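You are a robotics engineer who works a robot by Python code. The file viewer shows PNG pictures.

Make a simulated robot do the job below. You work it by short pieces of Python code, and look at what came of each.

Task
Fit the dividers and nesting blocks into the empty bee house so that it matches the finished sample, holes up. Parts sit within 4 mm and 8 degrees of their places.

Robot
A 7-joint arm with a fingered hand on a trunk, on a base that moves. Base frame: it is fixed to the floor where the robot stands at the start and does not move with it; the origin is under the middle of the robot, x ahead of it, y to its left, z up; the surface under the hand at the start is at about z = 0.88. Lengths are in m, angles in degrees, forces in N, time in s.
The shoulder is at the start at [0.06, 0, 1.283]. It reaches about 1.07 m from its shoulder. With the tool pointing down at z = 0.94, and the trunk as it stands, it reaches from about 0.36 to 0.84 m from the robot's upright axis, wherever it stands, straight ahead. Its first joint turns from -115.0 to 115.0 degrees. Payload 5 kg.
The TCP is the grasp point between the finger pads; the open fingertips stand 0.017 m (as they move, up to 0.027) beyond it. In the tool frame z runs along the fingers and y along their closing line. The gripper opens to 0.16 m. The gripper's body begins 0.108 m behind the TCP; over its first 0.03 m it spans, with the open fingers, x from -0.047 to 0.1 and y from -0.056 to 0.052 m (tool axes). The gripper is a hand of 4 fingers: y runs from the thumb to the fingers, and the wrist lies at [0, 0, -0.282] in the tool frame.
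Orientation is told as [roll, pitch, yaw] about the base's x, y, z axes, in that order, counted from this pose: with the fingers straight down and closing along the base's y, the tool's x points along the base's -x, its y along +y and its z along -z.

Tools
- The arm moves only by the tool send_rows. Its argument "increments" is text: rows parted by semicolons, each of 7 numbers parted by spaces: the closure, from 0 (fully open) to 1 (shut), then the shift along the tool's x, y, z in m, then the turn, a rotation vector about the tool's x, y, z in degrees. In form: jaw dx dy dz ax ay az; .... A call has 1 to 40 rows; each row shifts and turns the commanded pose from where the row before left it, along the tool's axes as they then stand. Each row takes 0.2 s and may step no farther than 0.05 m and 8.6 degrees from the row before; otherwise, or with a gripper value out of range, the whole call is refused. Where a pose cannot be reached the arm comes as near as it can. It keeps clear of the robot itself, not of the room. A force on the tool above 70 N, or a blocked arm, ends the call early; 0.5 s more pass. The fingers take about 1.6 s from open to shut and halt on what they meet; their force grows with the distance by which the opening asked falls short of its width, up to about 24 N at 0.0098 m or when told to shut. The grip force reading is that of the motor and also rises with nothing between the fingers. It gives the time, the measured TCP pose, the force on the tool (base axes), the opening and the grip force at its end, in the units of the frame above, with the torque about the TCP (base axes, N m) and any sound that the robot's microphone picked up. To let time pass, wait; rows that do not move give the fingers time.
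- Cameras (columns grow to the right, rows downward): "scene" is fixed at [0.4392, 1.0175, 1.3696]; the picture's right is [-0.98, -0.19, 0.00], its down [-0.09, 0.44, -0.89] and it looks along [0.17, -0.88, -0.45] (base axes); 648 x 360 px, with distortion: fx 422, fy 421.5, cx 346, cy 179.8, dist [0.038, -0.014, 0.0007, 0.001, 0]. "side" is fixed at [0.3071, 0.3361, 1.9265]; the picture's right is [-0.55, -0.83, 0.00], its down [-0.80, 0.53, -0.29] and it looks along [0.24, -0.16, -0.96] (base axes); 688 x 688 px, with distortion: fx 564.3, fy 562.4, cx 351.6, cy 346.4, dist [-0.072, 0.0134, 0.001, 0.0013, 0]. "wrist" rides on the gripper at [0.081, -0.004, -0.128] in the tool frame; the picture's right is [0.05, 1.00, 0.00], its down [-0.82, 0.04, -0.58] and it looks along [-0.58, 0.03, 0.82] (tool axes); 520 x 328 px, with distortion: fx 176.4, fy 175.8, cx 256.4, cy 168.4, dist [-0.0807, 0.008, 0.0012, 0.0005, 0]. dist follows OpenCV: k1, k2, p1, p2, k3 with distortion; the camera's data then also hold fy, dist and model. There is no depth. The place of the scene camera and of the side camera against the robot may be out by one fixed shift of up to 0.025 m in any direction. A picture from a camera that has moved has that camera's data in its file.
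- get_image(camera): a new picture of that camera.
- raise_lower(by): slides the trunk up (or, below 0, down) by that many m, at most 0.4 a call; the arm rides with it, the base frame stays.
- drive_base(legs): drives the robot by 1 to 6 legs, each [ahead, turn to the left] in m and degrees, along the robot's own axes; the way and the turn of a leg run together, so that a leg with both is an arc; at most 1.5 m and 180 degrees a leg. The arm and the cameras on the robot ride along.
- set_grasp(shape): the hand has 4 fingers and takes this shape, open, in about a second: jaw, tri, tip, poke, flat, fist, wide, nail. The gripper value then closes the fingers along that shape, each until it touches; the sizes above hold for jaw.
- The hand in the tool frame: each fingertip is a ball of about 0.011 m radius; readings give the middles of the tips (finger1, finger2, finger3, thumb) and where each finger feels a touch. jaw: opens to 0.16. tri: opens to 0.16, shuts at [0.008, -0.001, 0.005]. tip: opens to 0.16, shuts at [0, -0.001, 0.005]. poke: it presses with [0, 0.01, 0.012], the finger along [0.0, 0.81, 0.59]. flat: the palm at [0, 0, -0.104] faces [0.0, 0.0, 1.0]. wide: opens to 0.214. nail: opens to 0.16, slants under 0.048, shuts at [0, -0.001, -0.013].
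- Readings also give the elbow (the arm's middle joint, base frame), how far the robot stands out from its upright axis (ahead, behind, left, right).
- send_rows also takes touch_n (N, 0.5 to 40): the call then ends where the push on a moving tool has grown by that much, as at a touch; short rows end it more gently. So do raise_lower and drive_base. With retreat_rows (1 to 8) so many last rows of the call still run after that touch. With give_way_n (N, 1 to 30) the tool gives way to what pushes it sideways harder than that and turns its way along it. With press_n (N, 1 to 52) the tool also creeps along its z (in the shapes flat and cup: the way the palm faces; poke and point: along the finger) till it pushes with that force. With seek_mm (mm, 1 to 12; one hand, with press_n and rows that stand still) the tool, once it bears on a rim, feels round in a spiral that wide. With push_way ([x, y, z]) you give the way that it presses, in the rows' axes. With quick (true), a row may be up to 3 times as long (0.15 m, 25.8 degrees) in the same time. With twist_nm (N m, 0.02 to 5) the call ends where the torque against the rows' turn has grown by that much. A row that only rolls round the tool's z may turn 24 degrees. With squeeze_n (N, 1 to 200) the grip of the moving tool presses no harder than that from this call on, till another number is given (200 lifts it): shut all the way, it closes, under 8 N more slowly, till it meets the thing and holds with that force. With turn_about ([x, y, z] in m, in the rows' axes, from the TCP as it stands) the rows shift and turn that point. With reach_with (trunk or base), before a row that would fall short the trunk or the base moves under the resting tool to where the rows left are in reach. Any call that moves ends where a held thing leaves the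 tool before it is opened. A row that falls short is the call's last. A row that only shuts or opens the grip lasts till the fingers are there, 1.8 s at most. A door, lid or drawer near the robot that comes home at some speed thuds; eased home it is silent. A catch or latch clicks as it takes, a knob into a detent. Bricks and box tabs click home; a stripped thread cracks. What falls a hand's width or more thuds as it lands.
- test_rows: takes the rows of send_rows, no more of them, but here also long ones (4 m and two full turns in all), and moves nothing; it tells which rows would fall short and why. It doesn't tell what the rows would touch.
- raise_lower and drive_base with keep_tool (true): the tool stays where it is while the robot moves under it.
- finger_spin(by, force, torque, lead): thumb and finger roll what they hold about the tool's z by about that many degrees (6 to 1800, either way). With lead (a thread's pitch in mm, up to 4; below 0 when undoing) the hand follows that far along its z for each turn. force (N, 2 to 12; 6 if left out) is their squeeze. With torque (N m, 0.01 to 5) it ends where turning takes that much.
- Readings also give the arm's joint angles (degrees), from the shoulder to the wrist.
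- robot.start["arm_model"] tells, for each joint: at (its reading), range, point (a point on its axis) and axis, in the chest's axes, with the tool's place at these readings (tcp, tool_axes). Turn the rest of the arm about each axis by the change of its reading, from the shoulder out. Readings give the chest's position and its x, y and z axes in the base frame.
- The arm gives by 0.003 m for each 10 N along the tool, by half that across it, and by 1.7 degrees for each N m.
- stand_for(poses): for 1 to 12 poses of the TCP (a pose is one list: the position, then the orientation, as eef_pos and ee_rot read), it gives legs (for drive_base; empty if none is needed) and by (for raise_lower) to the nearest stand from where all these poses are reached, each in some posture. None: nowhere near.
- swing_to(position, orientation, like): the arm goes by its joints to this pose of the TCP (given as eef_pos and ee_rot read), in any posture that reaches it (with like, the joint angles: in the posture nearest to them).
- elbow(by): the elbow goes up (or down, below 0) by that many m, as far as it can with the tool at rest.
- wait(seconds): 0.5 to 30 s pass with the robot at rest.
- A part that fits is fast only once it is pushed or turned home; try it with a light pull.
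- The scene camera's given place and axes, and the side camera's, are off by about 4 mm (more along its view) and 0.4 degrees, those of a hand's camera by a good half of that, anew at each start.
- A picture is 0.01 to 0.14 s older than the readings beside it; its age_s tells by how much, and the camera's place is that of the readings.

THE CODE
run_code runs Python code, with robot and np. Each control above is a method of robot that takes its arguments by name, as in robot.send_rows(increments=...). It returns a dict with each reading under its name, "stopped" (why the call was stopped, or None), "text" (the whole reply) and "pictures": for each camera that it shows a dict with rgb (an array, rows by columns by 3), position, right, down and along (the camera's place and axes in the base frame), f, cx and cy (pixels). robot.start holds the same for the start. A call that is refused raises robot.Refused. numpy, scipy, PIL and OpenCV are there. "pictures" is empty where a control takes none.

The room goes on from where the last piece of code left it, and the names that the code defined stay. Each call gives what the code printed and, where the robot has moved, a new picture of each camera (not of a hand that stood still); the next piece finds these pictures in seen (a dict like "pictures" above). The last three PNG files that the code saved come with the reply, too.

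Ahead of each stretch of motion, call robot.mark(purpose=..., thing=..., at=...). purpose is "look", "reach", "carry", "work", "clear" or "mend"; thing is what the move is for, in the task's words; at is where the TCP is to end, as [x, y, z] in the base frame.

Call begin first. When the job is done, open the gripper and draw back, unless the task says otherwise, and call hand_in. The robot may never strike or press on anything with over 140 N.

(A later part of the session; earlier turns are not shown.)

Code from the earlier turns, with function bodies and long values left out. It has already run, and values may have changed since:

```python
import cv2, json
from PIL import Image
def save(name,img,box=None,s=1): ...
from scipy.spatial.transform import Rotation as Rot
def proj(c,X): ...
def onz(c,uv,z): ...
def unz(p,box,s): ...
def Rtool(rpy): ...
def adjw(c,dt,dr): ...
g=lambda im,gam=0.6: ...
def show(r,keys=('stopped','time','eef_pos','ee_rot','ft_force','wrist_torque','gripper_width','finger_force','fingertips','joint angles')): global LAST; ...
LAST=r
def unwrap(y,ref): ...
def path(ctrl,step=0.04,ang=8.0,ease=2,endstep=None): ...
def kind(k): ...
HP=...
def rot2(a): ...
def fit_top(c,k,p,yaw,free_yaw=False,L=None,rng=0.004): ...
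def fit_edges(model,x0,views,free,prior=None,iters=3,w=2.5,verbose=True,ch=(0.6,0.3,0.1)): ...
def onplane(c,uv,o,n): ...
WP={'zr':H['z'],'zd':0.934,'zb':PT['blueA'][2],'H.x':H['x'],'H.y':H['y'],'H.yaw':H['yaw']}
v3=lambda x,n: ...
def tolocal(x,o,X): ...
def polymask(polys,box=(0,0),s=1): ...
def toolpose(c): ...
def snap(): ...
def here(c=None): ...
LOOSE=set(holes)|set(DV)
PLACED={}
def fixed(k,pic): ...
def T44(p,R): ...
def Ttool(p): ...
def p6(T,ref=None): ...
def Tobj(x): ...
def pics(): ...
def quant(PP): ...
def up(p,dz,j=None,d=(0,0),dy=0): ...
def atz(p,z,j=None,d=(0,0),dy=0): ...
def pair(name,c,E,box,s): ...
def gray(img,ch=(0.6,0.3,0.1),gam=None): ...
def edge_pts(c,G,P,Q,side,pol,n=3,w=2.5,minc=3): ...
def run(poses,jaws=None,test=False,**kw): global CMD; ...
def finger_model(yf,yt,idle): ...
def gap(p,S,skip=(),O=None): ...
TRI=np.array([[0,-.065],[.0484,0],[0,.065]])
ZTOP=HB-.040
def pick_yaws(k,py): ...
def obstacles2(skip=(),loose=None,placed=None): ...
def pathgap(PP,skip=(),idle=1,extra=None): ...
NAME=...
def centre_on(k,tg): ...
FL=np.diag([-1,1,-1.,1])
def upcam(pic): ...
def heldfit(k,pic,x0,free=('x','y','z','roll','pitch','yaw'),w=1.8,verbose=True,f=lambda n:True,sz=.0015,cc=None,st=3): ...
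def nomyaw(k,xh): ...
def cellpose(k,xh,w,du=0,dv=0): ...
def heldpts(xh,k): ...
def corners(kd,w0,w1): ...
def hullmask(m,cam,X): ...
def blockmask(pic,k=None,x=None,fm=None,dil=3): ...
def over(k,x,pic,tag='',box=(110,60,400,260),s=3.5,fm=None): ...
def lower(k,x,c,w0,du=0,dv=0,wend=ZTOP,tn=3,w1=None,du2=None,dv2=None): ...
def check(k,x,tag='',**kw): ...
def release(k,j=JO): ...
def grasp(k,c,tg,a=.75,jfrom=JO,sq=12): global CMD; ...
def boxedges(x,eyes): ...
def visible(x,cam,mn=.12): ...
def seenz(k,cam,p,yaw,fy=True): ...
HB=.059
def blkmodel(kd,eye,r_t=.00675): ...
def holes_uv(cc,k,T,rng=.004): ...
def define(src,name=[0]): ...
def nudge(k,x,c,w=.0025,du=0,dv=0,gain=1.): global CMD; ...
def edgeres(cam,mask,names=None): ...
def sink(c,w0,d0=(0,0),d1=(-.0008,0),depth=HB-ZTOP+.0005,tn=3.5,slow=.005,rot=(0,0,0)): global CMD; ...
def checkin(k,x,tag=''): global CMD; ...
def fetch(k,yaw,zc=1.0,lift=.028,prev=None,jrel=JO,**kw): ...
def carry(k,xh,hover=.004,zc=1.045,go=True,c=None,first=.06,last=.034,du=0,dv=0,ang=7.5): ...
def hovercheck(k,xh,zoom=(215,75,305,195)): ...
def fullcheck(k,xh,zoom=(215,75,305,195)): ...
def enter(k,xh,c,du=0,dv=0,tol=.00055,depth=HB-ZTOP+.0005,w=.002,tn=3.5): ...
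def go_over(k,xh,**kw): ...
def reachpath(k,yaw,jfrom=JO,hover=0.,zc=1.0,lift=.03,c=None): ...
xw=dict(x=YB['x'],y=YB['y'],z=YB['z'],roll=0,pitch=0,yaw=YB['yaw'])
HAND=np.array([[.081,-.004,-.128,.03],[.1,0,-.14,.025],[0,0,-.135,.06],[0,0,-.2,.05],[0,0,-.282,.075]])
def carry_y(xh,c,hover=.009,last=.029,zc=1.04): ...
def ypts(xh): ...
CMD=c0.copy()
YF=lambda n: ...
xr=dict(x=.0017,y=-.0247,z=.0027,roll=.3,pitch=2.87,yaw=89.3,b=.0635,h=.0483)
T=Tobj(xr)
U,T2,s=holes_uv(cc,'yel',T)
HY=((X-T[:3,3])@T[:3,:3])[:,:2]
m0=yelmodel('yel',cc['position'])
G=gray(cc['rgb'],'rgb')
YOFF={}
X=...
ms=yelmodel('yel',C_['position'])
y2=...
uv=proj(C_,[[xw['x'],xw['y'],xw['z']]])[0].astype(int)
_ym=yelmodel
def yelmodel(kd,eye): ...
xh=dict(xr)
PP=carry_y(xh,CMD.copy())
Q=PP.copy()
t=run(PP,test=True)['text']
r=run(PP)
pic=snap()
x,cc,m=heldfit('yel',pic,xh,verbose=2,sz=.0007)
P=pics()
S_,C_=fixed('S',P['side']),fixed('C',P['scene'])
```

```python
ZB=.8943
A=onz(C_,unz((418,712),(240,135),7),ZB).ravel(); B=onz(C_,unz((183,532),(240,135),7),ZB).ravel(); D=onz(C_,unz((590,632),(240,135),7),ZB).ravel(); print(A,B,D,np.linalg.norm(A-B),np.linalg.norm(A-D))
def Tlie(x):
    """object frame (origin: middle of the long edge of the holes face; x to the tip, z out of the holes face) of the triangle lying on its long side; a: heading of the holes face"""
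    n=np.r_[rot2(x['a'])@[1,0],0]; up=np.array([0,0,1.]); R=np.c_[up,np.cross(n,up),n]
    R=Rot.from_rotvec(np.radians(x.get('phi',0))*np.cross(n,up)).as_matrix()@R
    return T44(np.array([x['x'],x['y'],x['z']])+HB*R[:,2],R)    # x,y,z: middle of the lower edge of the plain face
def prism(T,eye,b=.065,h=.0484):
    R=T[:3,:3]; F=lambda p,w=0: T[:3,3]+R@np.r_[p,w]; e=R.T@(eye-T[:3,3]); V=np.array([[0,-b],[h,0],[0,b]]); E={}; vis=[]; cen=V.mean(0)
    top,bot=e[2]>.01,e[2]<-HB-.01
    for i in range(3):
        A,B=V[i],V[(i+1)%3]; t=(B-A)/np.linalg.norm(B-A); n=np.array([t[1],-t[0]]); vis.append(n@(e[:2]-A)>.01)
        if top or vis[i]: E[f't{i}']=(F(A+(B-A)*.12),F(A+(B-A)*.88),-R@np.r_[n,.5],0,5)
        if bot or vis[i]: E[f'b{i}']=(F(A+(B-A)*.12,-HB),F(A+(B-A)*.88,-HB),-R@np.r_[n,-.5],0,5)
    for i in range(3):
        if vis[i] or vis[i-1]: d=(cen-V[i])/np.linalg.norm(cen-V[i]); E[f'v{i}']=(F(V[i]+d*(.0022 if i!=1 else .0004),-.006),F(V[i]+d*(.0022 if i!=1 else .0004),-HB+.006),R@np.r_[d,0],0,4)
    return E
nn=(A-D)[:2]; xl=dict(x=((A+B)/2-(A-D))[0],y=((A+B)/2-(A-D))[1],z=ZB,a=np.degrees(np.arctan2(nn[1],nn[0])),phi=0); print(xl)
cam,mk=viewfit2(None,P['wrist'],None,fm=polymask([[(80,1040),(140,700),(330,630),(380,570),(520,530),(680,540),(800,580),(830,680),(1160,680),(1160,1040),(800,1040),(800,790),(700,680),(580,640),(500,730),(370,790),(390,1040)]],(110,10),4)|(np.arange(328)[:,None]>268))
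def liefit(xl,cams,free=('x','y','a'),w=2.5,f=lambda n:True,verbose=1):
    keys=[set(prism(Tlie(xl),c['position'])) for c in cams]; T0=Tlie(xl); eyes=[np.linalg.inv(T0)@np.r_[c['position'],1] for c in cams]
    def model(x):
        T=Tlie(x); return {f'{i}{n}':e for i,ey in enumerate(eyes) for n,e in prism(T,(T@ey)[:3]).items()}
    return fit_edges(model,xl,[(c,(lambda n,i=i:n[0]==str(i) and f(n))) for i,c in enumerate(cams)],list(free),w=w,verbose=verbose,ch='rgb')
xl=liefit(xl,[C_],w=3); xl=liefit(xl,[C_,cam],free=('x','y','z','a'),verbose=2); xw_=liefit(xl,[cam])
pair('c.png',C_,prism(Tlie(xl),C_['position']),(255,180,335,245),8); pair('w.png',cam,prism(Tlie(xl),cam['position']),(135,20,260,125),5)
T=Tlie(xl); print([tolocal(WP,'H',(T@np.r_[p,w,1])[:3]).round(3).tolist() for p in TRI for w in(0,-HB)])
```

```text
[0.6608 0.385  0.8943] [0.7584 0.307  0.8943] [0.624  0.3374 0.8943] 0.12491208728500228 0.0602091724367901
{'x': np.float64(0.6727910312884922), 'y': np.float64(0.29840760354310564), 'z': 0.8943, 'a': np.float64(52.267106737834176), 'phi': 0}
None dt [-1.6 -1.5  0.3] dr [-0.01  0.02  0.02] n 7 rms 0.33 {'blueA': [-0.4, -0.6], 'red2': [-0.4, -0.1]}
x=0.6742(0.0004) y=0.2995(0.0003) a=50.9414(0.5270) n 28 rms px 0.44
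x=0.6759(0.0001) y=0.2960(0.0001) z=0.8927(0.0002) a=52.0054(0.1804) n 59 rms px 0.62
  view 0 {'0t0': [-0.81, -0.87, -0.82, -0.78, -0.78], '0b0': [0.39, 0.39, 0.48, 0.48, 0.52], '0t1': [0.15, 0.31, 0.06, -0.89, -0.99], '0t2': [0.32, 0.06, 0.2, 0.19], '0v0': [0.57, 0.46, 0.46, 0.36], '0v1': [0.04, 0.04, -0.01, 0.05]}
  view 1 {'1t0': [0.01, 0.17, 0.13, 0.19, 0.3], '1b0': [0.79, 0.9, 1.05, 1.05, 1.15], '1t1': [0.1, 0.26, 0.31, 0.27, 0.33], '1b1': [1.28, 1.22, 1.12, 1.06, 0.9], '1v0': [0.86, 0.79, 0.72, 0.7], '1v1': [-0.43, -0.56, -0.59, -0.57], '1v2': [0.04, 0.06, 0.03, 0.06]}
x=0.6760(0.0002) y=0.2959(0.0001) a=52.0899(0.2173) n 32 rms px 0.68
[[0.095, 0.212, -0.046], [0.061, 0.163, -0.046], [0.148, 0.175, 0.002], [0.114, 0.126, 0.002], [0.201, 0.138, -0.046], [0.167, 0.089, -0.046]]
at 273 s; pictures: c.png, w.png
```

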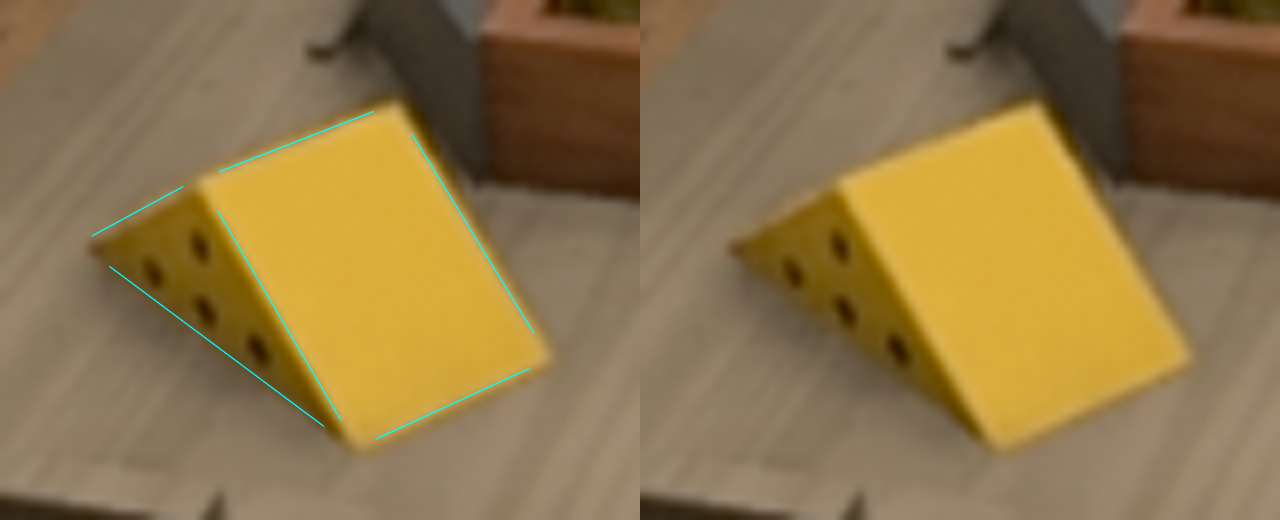

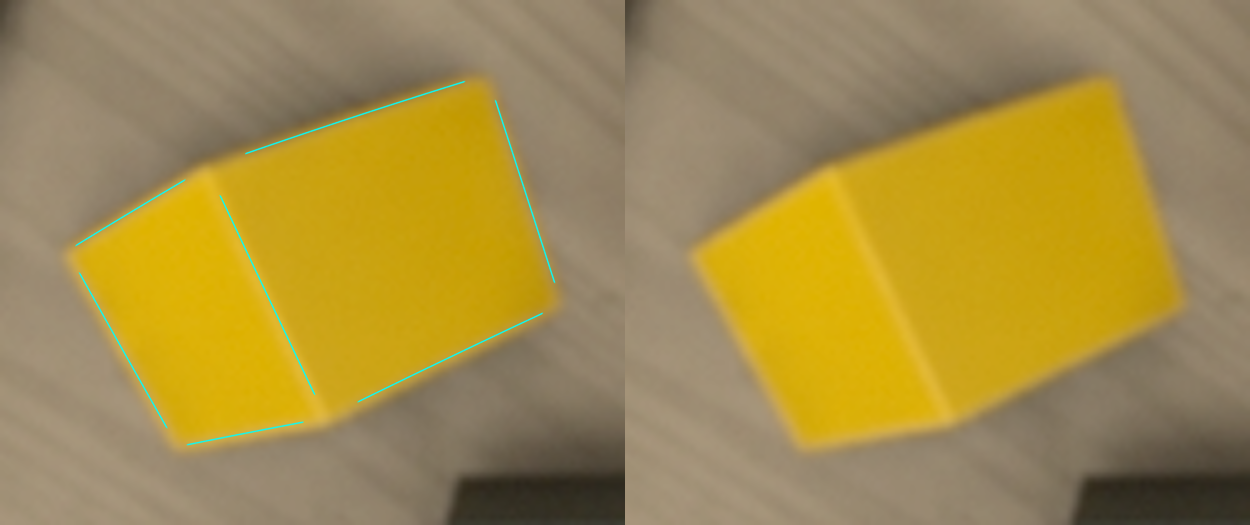

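```python
def topview(cam,z,x0=.42,x1=.98,y0=.0,y1=.66,res=.0007):
    xs=np.arange(x1,x0,-res); ys=np.arange(y1,y0,-res); G=np.array(np.meshgrid(xs,ys,indexing='ij')).reshape(2,-1).T
    uv=proj(cam,np.c_[G,np.full(len(G),z)]).astype(np.float32).reshape(len(xs),len(ys),2); im=cv2.remap(g(cam['rgb'],.8),uv[...,0],uv[...,1],cv2.INTER_CUBIC)
    for x in np.arange(.45,x1,.05): r=int((x1-x)/res); cv2.line(im,(0,r),(im.shape[1],r),(0,255,255),1); cv2.putText(im,'%.2f'%x,(2,r-2),0,.45,(255,255,255))
    for y in np.arange(y0+.05,y1,.05): q=int((y1-y)/res); cv2.line(im,(q,0),(q,im.shape[0]),(0,255,255),1); cv2.putText(im,'%.2f'%y,(q+2,12),0,.45,(255,255,255))
    return im
Image.fromarray(topview(C_,.893)).save('c.png'); Image.fromarray(topview(S_,.893)).save('s.png')
for q in PLACED:
    qq,yw,s=fit_top(C_,q,PLACED[q],WP['H.yaw']+(90 if kind(q)=='gr' else 0),free_yaw=kind(q)!='red'); print(q,((tolocal(WP,'H',qq)-tolocal(WP,'H',PLACED[q]))*1000).round(1),round(yw-WP['H.yaw'],1),round(s,2))
```

```text
gr3 [ 1.3 -1.6  0. ] 89.5 0.74
blueB [ 0.7 -2.   0. ] 0.2 0.85
gr1 [ 0.5 -2.   0. ] 91.4 0.78
tan1 [ 1. -2.  0.] 0.1 0.85
blueA [ 0.9 -3.   0. ] 0.7 0.79
gr2 [ 2.1 -1.6  0. ] 90.2 0.63
tan2 [ 1.2 -1.2  0. ] 0.5 0.78
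gr4 [ 0.9 -1.   0. ] 89.7 0.73
red2 [ 0.5 -2.4  0. ] 0.0 0.93
tan4 [ 1.5 -1.1  0. ] 0.2 0.78
at 273 s; pictures: c.png, s.png
```

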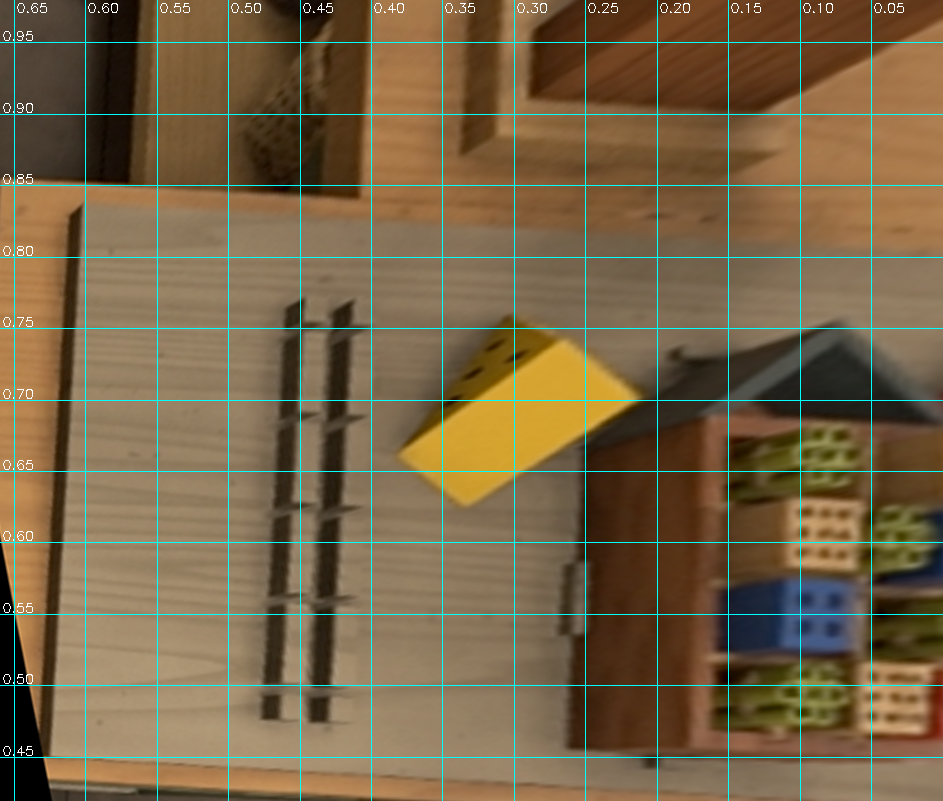

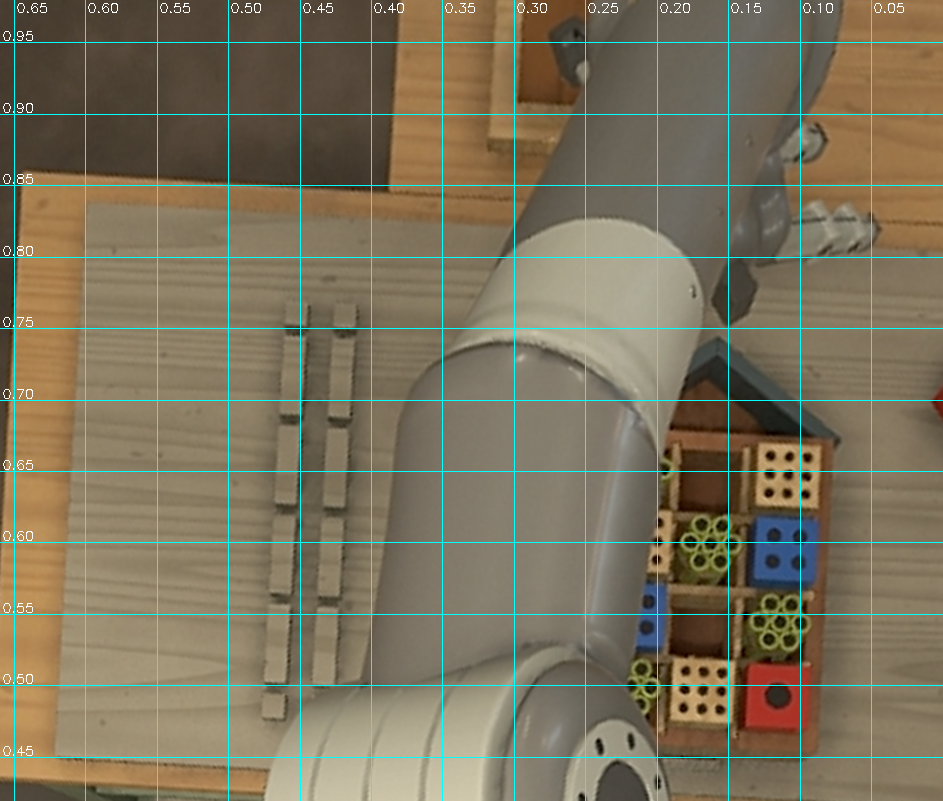

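```python
xl=dict(xl,x=.676,y=.2962,z=.8925,a=52.0); ZB=.8925
def jaw_model(yf,yt,yo=None):
    S=[s for s in finger_model(yf,yt,1) if s[0]==0]; F=np.array(finger_model(yf if yo is None else yo,yt,1)[:10])
    return np.r_[S,F+[.03,0,0,0],F-[.03,0,0,0]]
def obs3(skip=()): return obstacles2(skip)+[('rack',np.array([.622,.445,.906]),-3.3,(.15,.03)),('cleat',np.array([.56,.262,.902]),-3.3,(.027,.007))]
def jawgap(PP,extra=None,skip=(),yo=None,O=None):
    D=np.concatenate([np.linspace(PP[i],PP[i+1],3,endpoint=False) for i in range(len(PP)-1)]+[PP[-1:]]); O=O or obs3(skip); best=(9,)
    for i,p in enumerate(D):
        h=.08*(1-p[6])+.011; S=np.r_[jaw_model(h,h+.002,yo),HAND]
        if extra is not None: S=np.r_[S,extra]
        m=gap(p,S,O=O)
        if m[0]<best[0]: best=(m[0],m[1],i/3)
    return round(best[0]*1000,1),best[1],round(best[2],1)
def lie_grasp(xl,t=.022,tilt=2.5):
    n=np.r_[rot2(xl['a'])@[1,0],0]; p=np.array([xl['x'],xl['y'],ZB])+n*(.0285-.0008)+[0,0,t+.005]
    return np.r_[p,tilt,0,unwrap(xl['a']+90,-150)]
tgL=lie_grasp(xl); JL=.51; CMD=np.r_[here(P['wrist'])[:5],-148.6]; CMD[:3]=toolpose(cam)[:3]; print(CMD,tgL)
c=CMD.copy(); PA=quant(path([up(c,0,0),atz((c+tgL)/2,1.04,.25),atz(tgL,1.02,JL),up(tgL,.045,JL)],step=.03)); print(len(PA),jawgap(PA),jawgap(np.array([up(tgL,.045,JL),up(tgL,0,JL)])))
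xs=dict(xl,x=.682,y=.336,a=176.8); tgS=lie_grasp(xs); print(tgS)
Tin=np.linalg.inv(Ttool(tgL))@Tlie(xl); V=np.array([[.002,-.062],[.046,0],[.002,.062]])
LP=np.array([[*(V[i]+(V[(i+1)%3]-V[i])*t),w,1] for i in range(3) for t in np.arange(0,1,.125) for w in(-.002,-.03,-.059)]); LP=np.c_[(LP@Tin.T)[:,:3],np.full(len(LP),.002)]
dy=tgS[5]-tgL[5]; mid=(tgL+tgS)/2; mid[:2]=(.678,.343)
PB=path([up(tgL,0,.61),up(tgL,.024,.61,(0,.008)),up(mid,.028,.61),up(tgS,.024,.61),up(tgS,.004,.61)],step=.02,ang=7); print(len(PB),jawgap(PB,extra=LP))
AL=np.r_[PA[::2],PA[-1:],[up(tgL,0,JL)],PB[2::2]]; print(run(AL,test=True)['text'][:60])
```

```text
[   0.6956    0.2254    1.0405    2.6688    0.2624 -148.6   ] [   0.6931    0.318     0.9195    2.5       0.     -218.    ]
13 (np.float64(17.0), 'roof', 12.0) (np.float64(0.2), 'roof', 1.0)
[  0.6543   0.3375   0.9195   2.5      0.     -93.2   ]
22 (np.float64(5.1), 'roof', 0.0)
18 every row is in reach
fingertips at the last pose, as now bent (base frame): [[0.781, 0.358, 0.95], [0.666, 0.337, 0.924], [0.776, 0.299, 0.949], [0.638, 0.339, 0.925]]
every row is in reach
fingertips at the last pose, as now be
at 273 s; pictures: scene, wrist, side
```

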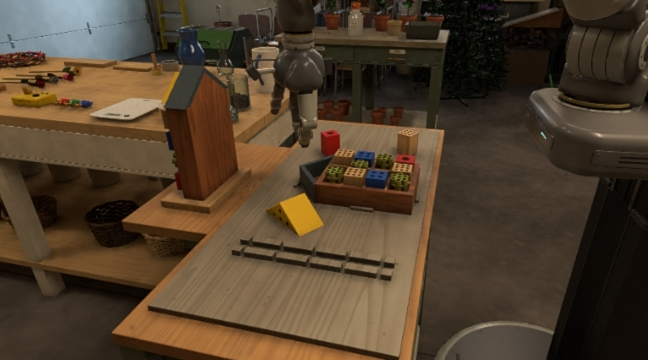

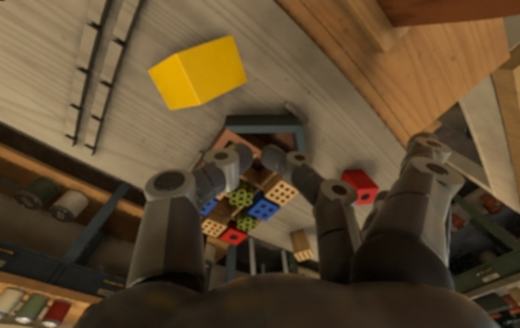

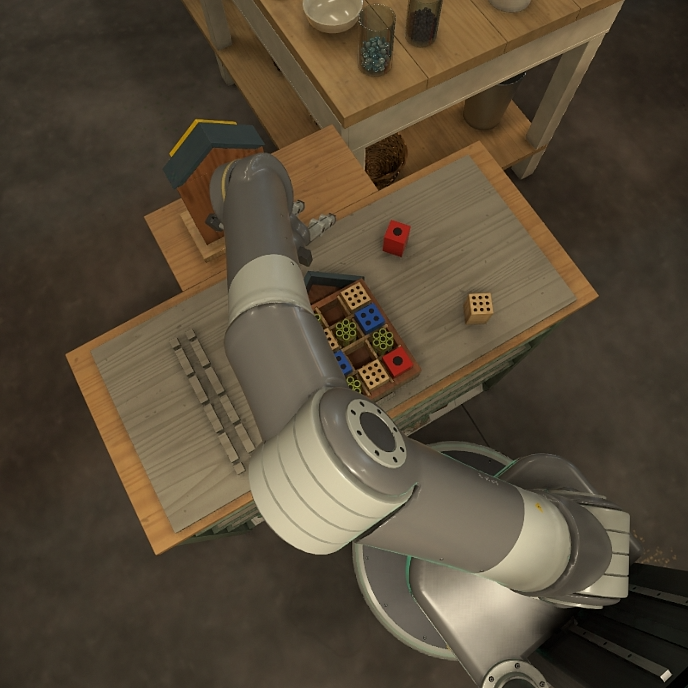

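```python
def polyd(L,h):
    d=[]
    for A,B in zip(h,np.roll(h,-1,0)):
        t=np.clip(((L-A)@(B-A))/((B-A)@(B-A)),0,1); d.append(np.linalg.norm(L-A-t[:,None]*(B-A),axis=1))
    n=np.roll(h,-1,0)-h; n=np.c_[n[:,1],-n[:,0]]; ins=((L[:,None]-h[None])*n[None]).sum(2).max(1)<0
    return np.where(ins,0,np.min(d,0))
def gap(p,S,skip=(),O=None,who=False):
    X=S[:,:3]@Rtool(p[3:6]).T+p[:3]; best=(9,None)
    for k,o,yw,h in (O or obstacles2(skip)):
        L=(X[:,:2]-o[:2])@rot2(yw)
        dxy=polyd(L,h) if isinstance(h,np.ndarray) else np.linalg.norm(np.maximum(np.abs(L)-h,0),axis=1)
        mm=np.hypot(dxy,np.maximum(X[:,2]-o[2],0))-S[:,3]; m=mm.min()
        if m<best[0]: best=(m,k)+((S[mm.argmin()].round(3).tolist(),) if who else ())
    return best
n=np.r_[rot2(xl['a'])@[1,0],0]
for t in(.022,.028,.032):
    for tilt in(2.5,6):
        for j,sh in((.51,0),(.53,.002)):
            p=lie_grasp(xl,t,tilt); p[:3]+=n*sh; h=.08*(1-j)+.011; b_=gap(p,jaw_model(h,h+.002),O=obs3(),who=True); print(t,tilt,j,sh,round(b_[0]*1000,1),b_[1:])
```

```text
0.022 2.5 0.51 0 0.2 ('roof', [0.03, 0.058, -0.015, 0.012])
0.022 2.5 0.53 0.002 3.1 ('roof', [0.03, 0.057, -0.015, 0.012])
0.022 6 0.51 0 1.3 ('roof', [0.03, 0.058, -0.015, 0.012])
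0.022 6 0.53 0.002 4.2 ('roof', [0.03, 0.057, -0.015, 0.012])
0.028 2.5 0.51 0 0.7 ('roof', [0.03, 0.058, -0.015, 0.012])
0.028 2.5 0.53 0.002 3.5 ('roof', [0.03, 0.057, -0.015, 0.012])
0.028 6 0.51 0 3.0 ('roof', [0.03, 0.056, -0.009, 0.012])
0.028 6 0.53 0.002 5.6 ('roof', [0.03, 0.057, -0.015, 0.012])
0.032 2.5 0.51 0 2.3 ('roof', [0.03, 0.056, -0.009, 0.012])
0.032 2.5 0.53 0.002 4.8 ('roof', [0.03, 0.057, -0.015, 0.012])
0.032 6 0.51 0 3.9 ('roof', [0.03, 0.056, -0.009, 0.012])
0.032 6 0.53 0.002 6.7 ('roof', [0.03, 0.055, -0.009, 0.012])
at 273 s; pictures: none, as the robot has not moved
```

```python
JL=.53; tgL=lie_grasp(xl,.026,5); tgL[:3]+=n*.002+Rtool(tgL[3:6])[:,0]*.003; h=.08*(1-JL)+.011; print(gap(tgL,jaw_model(h,h+.002),O=obs3(),who=True))
robot.mark(purpose='mend',thing=NAME['yel'],at=list(tgL[:3]))
r=robot.set_grasp(shape='jaw'); show(r,('stopped','eef_pos','gripper_width','fingertips'))
c=CMD.copy(); PA=quant(path([up(c,0,0),atz((c+tgL)/2,1.04,.25),atz(tgL,1.02,JL),up(tgL,.045,JL)],step=.03)); print(jawgap(PA))
r=run(np.r_[PA,PA[-1:]]); show(r,('stopped','eef_pos','ee_rot','gripper_width','fingertips','joint angles'))
pic=snap(); W_=adjw(pic,v3(WP,'Mt'),v3(WP,'Mr')); pair('w.png',W_,prism(Tlie(xl),W_['position']),(160,40,380,260),3.5); save('w2.png',g(pic['rgb'],.8),(0,0,520,328),2.5)
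```

```text
(np.float64(0.004921259695843595), 'roof', [0.0, 0.057, -0.015, 0.012])
stopped=None | eef_pos=[0.6968, 0.2257, 1.0401] | gripper_width=0.1598 | fingertips=[[0.0302, 0.0933, 0.0055], [0.0, 0.0813, 0.009], [-0.0301, 0.0916, 0.0061], [-0.0003, -0.0857, 0.0075]]
(np.float64(23.6), 'roof', 12.0)
stopped=None | eef_pos=[0.6975, 0.3174, 0.9674] | ee_rot=[5.2, 0.1, 141.9] | gripper_width=0.0743 | fingertips=[[0.0302, 0.0467, 0.0063], [-0.0001, 0.0474, 0.0058], [-0.0302, 0.0469, 0.006], [0.0001, -0.0497, 0.0035]] | joint angles=[-55.1, 65.5, -66.1, 87.9, 33.2, 84.1, 85.7]
at 277 s; pictures: scene, wrist, side, w.png, w2.png
```

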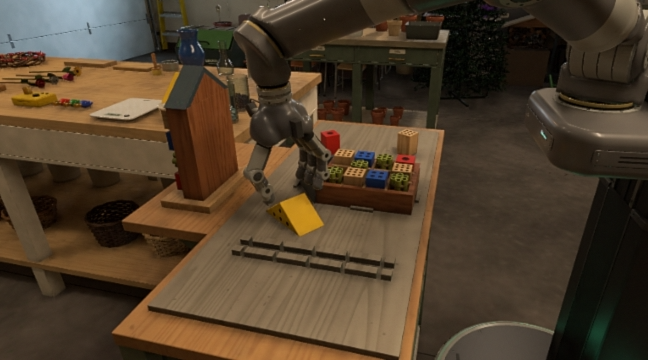

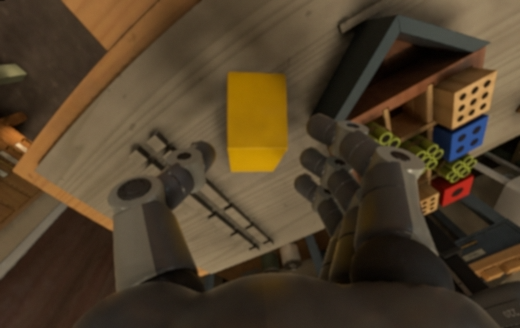

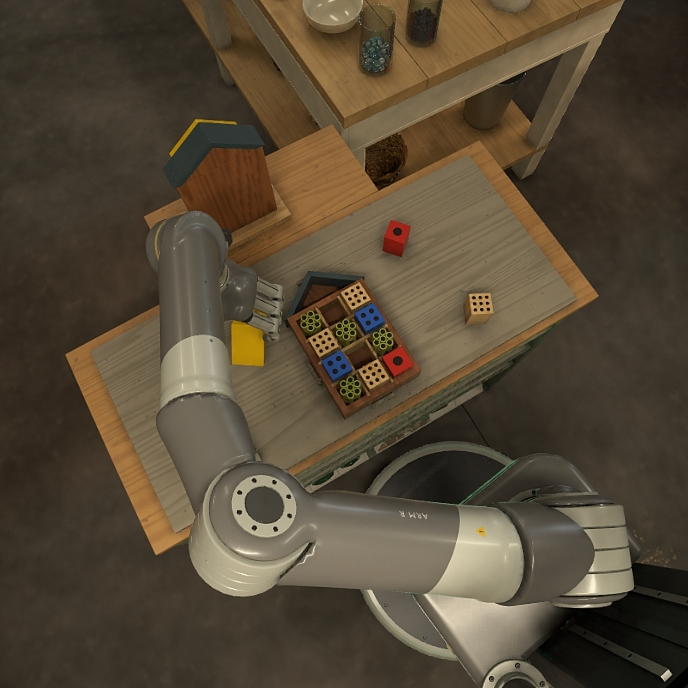

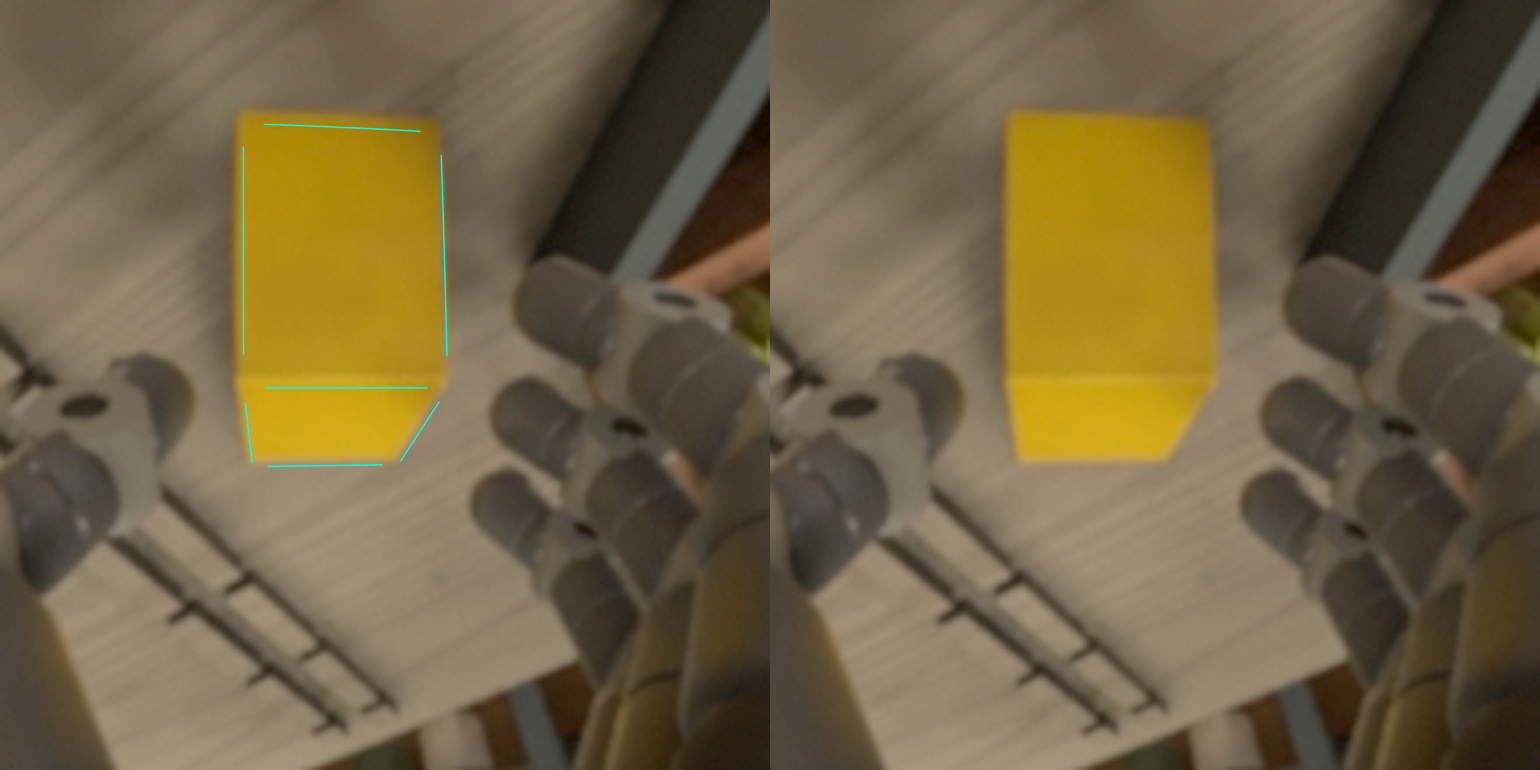

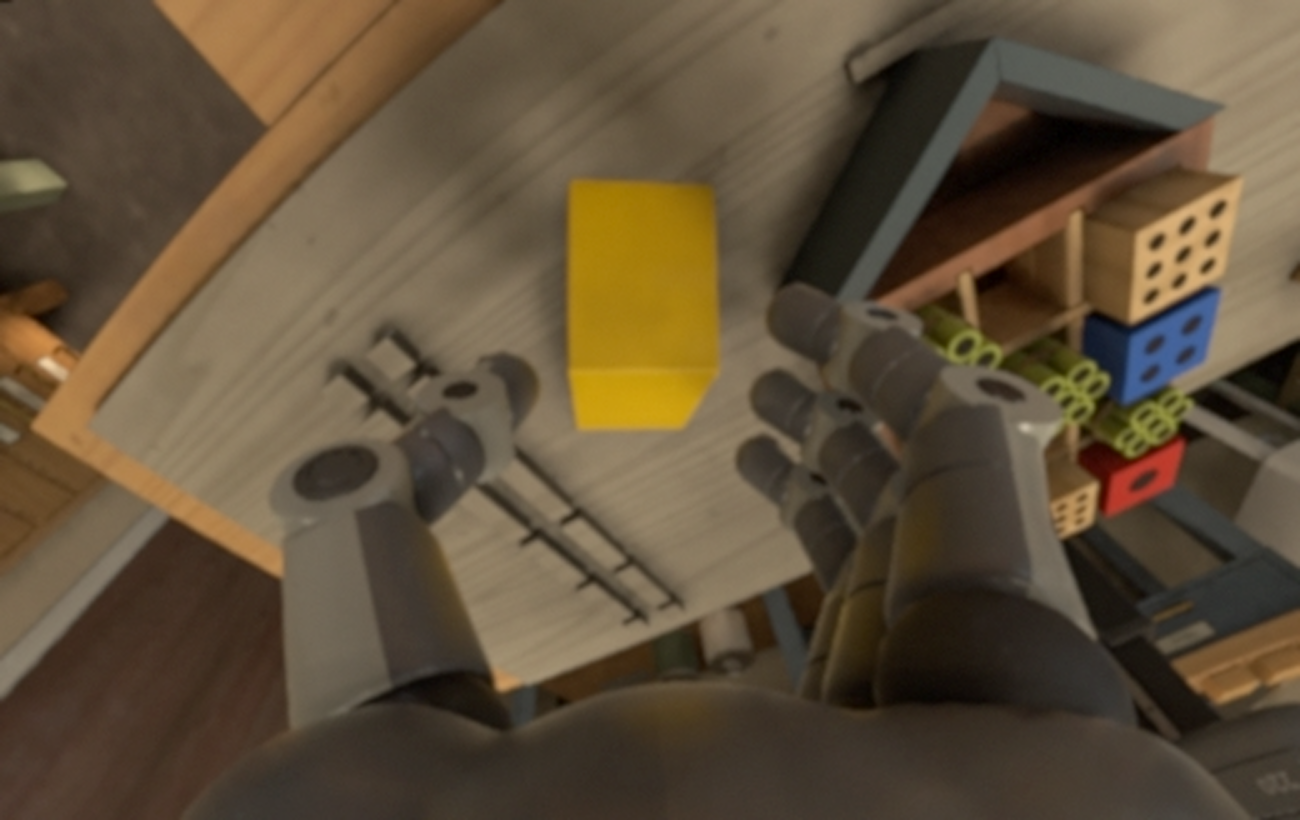

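```python
x2=liefit(xl,[W_],w=4.5); x2=liefit(x2,[W_],verbose=2,w=2); hp=here(pic); hp[5]=unwrap(hp[5],-218)
D=Tlie(xl)@np.linalg.inv(Tlie(x2)); c=p6(D@Ttool(hp),-218); print(hp,c,CMD,tgL)
mJ=polymask([[(285,820),(270,490),(330,440),(400,430),(430,380),(500,345),(545,375),(515,450),(450,520),(500,690),(500,820)],[(730,450),(760,300),(800,275),(925,310),(1060,400),(1080,560),(1140,820),(800,820),(820,590)],[(0,820),(180,820),(300,718),(500,690),(800,690),(1300,700),(1300,820)]],(0,0),2.5)
cam,mk=viewfit2(None,pic,None,fm=mJ); print(toolpose(cam)); x3=liefit(x2,[cam],w=3)
```

```text
x=0.6796(0.0002) y=0.2953(0.0001) a=52.0125(0.2070) n 32 rms px 0.51
x=0.6796(0.0002) y=0.2953(0.0001) a=52.0211(0.2080) n 32 rms px 0.51
  view 0 {'0t0': [0.11, 0.16, 0.31, 0.35, 0.4], '0b0': [0.39, 0.45, 0.55, 0.65, 0.61], '0t1': [0.54, 0.54, 0.43, 0.38, 0.32], '0b1': [1.01, 0.86, 0.81, 0.92, 0.82], '0v0': [0.45, 0.5, 0.51, 0.46], '0v1': [-0.05, -0.39, -0.39, -0.54], '0v2': [-0.0, 0.04, -0.01, -0.02]}
[   0.7002    0.3178    0.9671    5.2977    0.2189 -218.1187] [   0.6966    0.3187    0.9671    5.2977    0.2189 -218.1398] [   0.6966    0.3178    0.9685    5.        0.     -218.    ] [   0.6966    0.3178    0.9235    5.        0.     -218.    ]
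None dt [1.5 4.2 1.4] dr [0.01 0.01 0.05] n 10 rms 0.84 {'blueA': [1.0, -0.0], 'tan2': [2.1, 1.2], 'gr4': [-0.6, 0.4], 'red2': [-0.6, 0.1]}
[  0.7016   0.3219   0.9685   5.295    0.2046 141.9271]
x=0.6799(0.0001) y=0.2986(0.0001) a=52.0080(0.1872) n 24 rms px 0.52
at 277 s; pictures: none, as the robot has not moved
```

```python
c0=np.r_[.6966,.3183,.9675,CMD[3:]]; CMD=c0.copy(); t1=tgL.copy(); t1[:2]+=n[:2]*.0005
PP=np.linspace(up(c0,0,JL),up(t1,0,JL),10); r=run(PP,touch_n=4); show(r,('stopped','eef_pos','ee_rot','ft_force','gripper_width','touch'))
if not r['stopped']:
    r=run(np.array([up(CMD,0,JL),up(CMD,0,1),up(CMD,0,1),up(CMD,0,1)]),squeeze_n=14); show(r,('stopped','eef_pos','ee_rot','ft_force','gripper_width','finger_force','touch','fingertips'))
pic=snap(); save('w.png',g(pic['rgb'],.8),(130,30,400,260),4)
```

```text
stopped=None | eef_pos=[0.697, 0.318, 0.9231] | ee_rot=[5.2, 0.1, 142.0] | ft_force=[-0.1, -0.2, 0.0] | gripper_width=0.0753 | touch=None
stopped=None | eef_pos=[0.6969, 0.3181, 0.923] | ee_rot=[5.2, 0.1, 142.0] | ft_force=[-0.6, 0.9, 0.2] | gripper_width=0.0567 | finger_force=14.3 | touch=[[0.0284, 0.0305, 0.0083], [0.0007, 0.0316, 0.0054], [-0.0293, 0.0298, 0.0059], [-0.0001, -0.0319, 0.0047]] | fingertips=[[0.0297, 0.039, 0.0077], [0.0003, 0.0391, 0.0057], [-0.0303, 0.0387, 0.0054], [-0.0004, -0.0406, 0.0042]]
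at 281 s; pictures: scene, wrist, side, w.png
```

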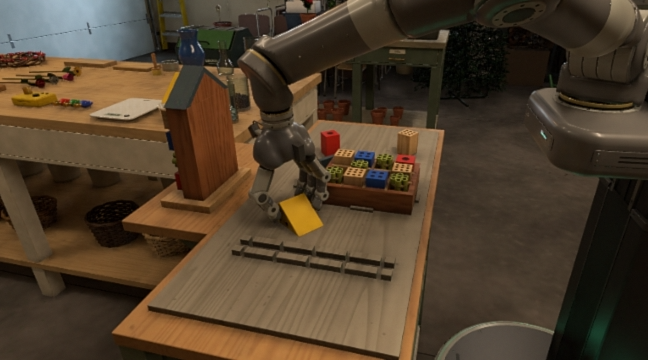

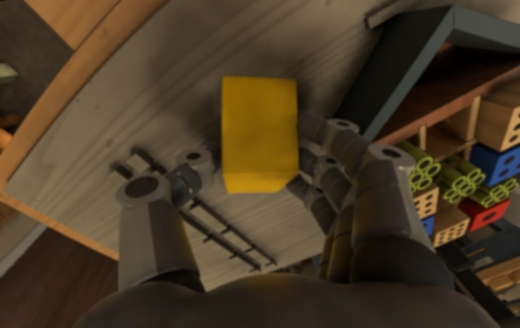

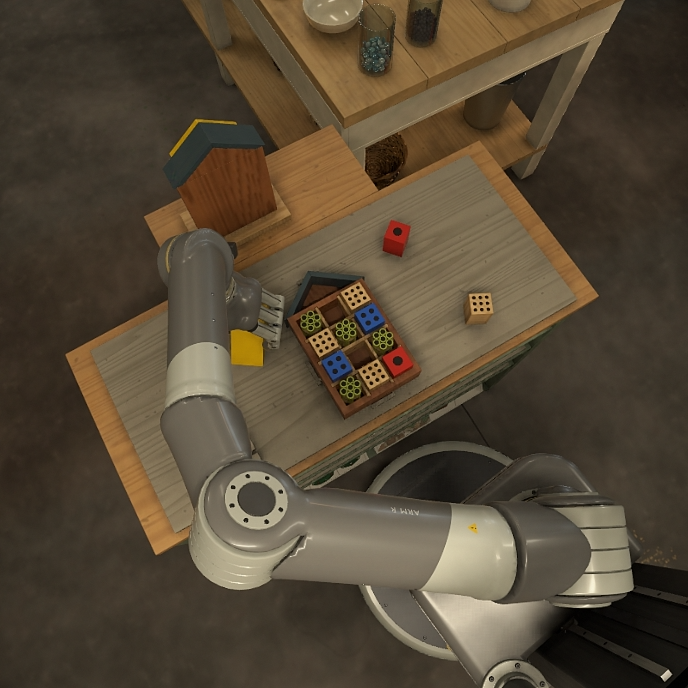

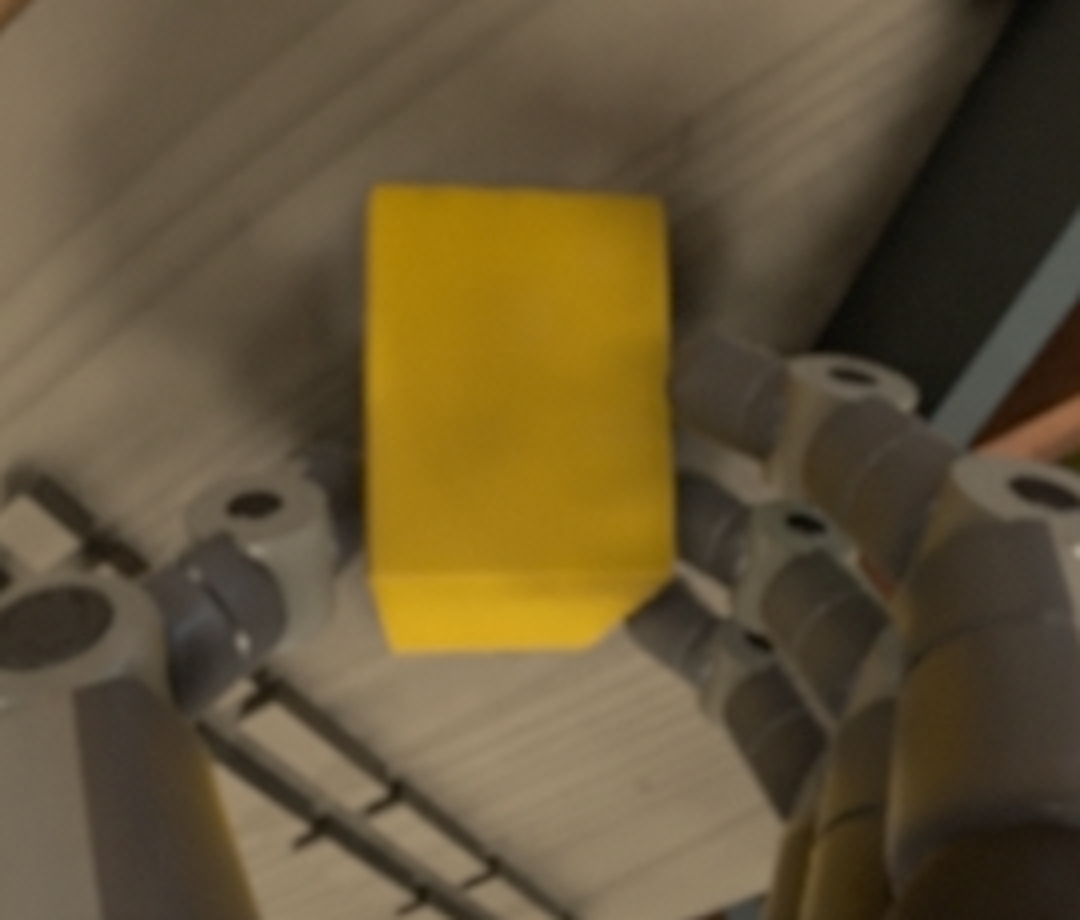

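```python
def lie_inhand(pic,Tin,free=('x','y','z','a','phi')):
    cc=upcam(pic); T=FL@Tin; nz=T[:3,2]; p=T[:3,3]-HB*nz
    x0=dict(x=p[0],y=p[1],z=p[2],a=np.degrees(np.arctan2(nz[1],nz[0])),phi=np.degrees(np.arcsin(nz[2]))); print({q:round(float(v),4) for q,v in x0.items()})
    return x0,cc
Tin=np.linalg.inv(Ttool(CMD))@Tlie(xl); x0,cc=lie_inhand(pic,Tin); x1=liefit(x0,[cc],free=('x','y','a'),verbose=2,w=3)
Tin=FL@Tlie(x1); LP=np.array([[*(V[i]+(V[(i+1)%3]-V[i])*t),w,1] for i in range(3) for t in np.arange(0,1,.125) for w in(-.002,-.03,-.059)]); LP=np.c_[(LP@Tin.T)[:,:3],np.full(len(LP),.002)]
tgS=p6(Tlie(xs)@np.linalg.inv(Tin),-93); c=CMD.copy(); mid=(c+tgS)/2; mid[:2]=(.682,.344); print(tgS)
PB=path([up(c,0,.64),up(c,.022,.64,(.002,.007)),up(mid,.03,.64),up(tgS,.024,.64),up(tgS,.007,.64)],step=.02,ang=7); print(len(PB),jawgap(PB[1:],extra=LP),jawgap(PB[3:],extra=LP)); PB[:,6]=1
print(run(PB,test=True)['text'][:40])
```

```text
{'x': 0.003, 'y': 0.0274, 'z': -0.0335, 'a': -90.0, 'phi': 5.0}
x=0.0025(0.0002) y=0.0257(0.0001) a=-91.0529(0.1730) n 28 rms px 0.72
  view 0 {'0t0': [0.09, 0.29, 0.49, 0.59, 0.69], '0b0': [0.56, 0.61, 0.61, 0.61, 0.81], '0t1': [1.29], '0b1': [1.06, 0.41, -0.25, 0.24, -0.02], '0v0': [1.36, 1.1, 1.0, 0.85], '0v1': [0.16, -0.15, -0.86, -1.36], '0v2': [-0.06, 0.15, 0.36, 0.72]}
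[  0.6536   0.3396   0.9236   4.9992  -0.0918 -92.1511]
22 (np.float64(10.4), 'rack', 18.3) (np.float64(10.4), 'rack', 16.3)
21 every row is in reach
fingertips at the last pose, as now bent (base frame): [[0.694, 0.367, 0.927], [0.692, 0.337, 0.928], [0.691, 0.307, 0.928], [0.613, 0.34, 0.923]]
every row is in reach
fingertips at the
at 281 s; pictures: scene, wrist, side
```

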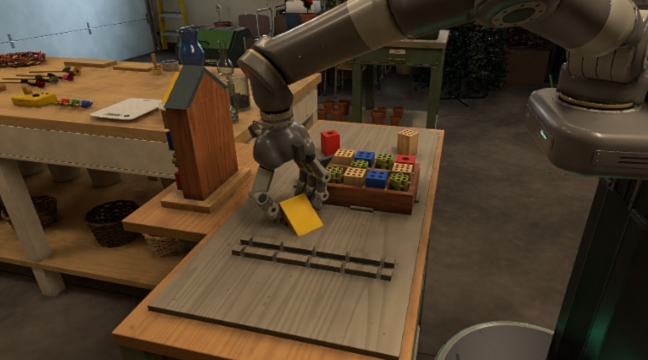

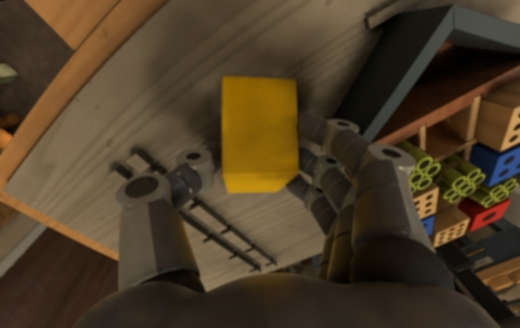

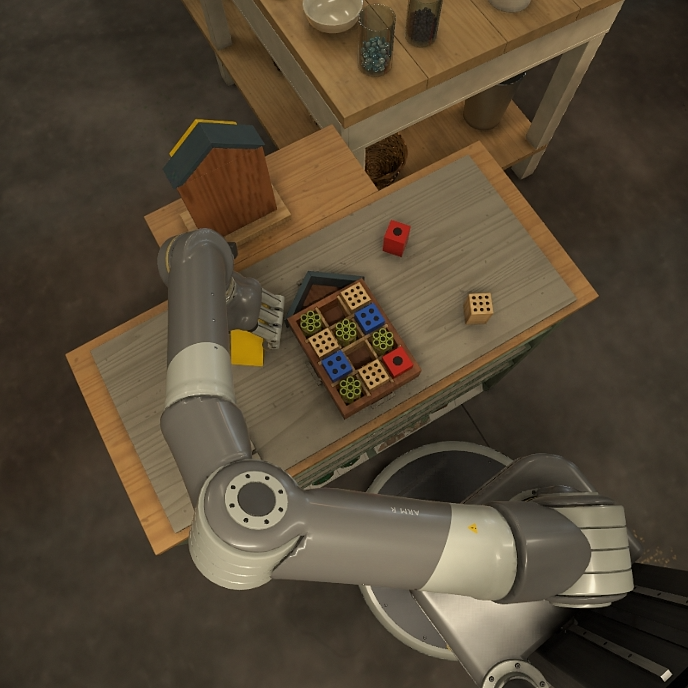

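```python
robot.mark(purpose='mend',thing=NAME['yel'],at=list(tgS[:3]))
r=run(PB); show(r,('stopped','eef_pos','ee_rot','gripper_width','finger_force','touch','joint angles'))
pic=snap(); cc=upcam(pic); x2=liefit(x1,[cc],free=('x','y','a'),verbose=2,w=3)
if not r['stopped'] and abs(x2['a']-x1['a'])<3:
    r=run(np.array([up(CMD,-d,1) for d in(0,.003,.0055,.008,.0095)]),touch_n=3); show(r,('stopped','eef_pos','ee_rot','ft_force','gripper_width','touch'))
P=pics(); C_=fixed('C',P['scene']); save('c.png',g(P['scene']['rgb'],.8),(240,150,380,260),8)
```

```text
stopped=None | eef_pos=[0.6545, 0.3395, 0.9314] | ee_rot=[4.8, -0.5, -92.3] | gripper_width=0.0566 | finger_force=13.9 | touch=[[0.0291, 0.0302, 0.0087], [0.0005, 0.0307, 0.0057], [-0.0296, 0.0297, 0.006], [0.0004, -0.0317, 0.0058]] | joint angles=[-45.3, 44.1, -34.5, 104.8, 24.4, 43.6, -15.3]
x=0.0031(0.0001) y=0.0252(0.0001) a=-91.2530(0.1376) n 28 rms px 0.77
  view 0 {'0t0': [-0.03, 0.07, 0.23, 0.39, 0.55], '0b0': [0.82, 0.76, 0.81, 0.7, 0.74], '0t1': [1.48, 1.54], '0b1': [0.73, 0.02, 0.41, -0.05], '0v0': [1.34, 1.09, 0.88, 0.73], '0v1': [-0.02, 0.12, 0.11, -0.14], '0v2': [0.32, 0.73, 0.99, 1.35]}
stopped=stopped in row 4: the force on the tool changed by as much as was asked; the commanded pose now lies on the row's line, as far along as the tool got | eef_pos=[0.6547, 0.3393, 0.923] | ee_rot=[5.0, -0.4, -92.5] | ft_force=[0.7, -0.6, 0.6] | gripper_width=0.0566 | touch=[[0.0285, 0.0296, 0.0087], [-0.0001, 0.0315, 0.0057], [-0.0299, 0.0302, 0.0058], [0.0001, -0.0314, 0.0057]]
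at 287 s; pictures: scene, wrist, side, c.png
```

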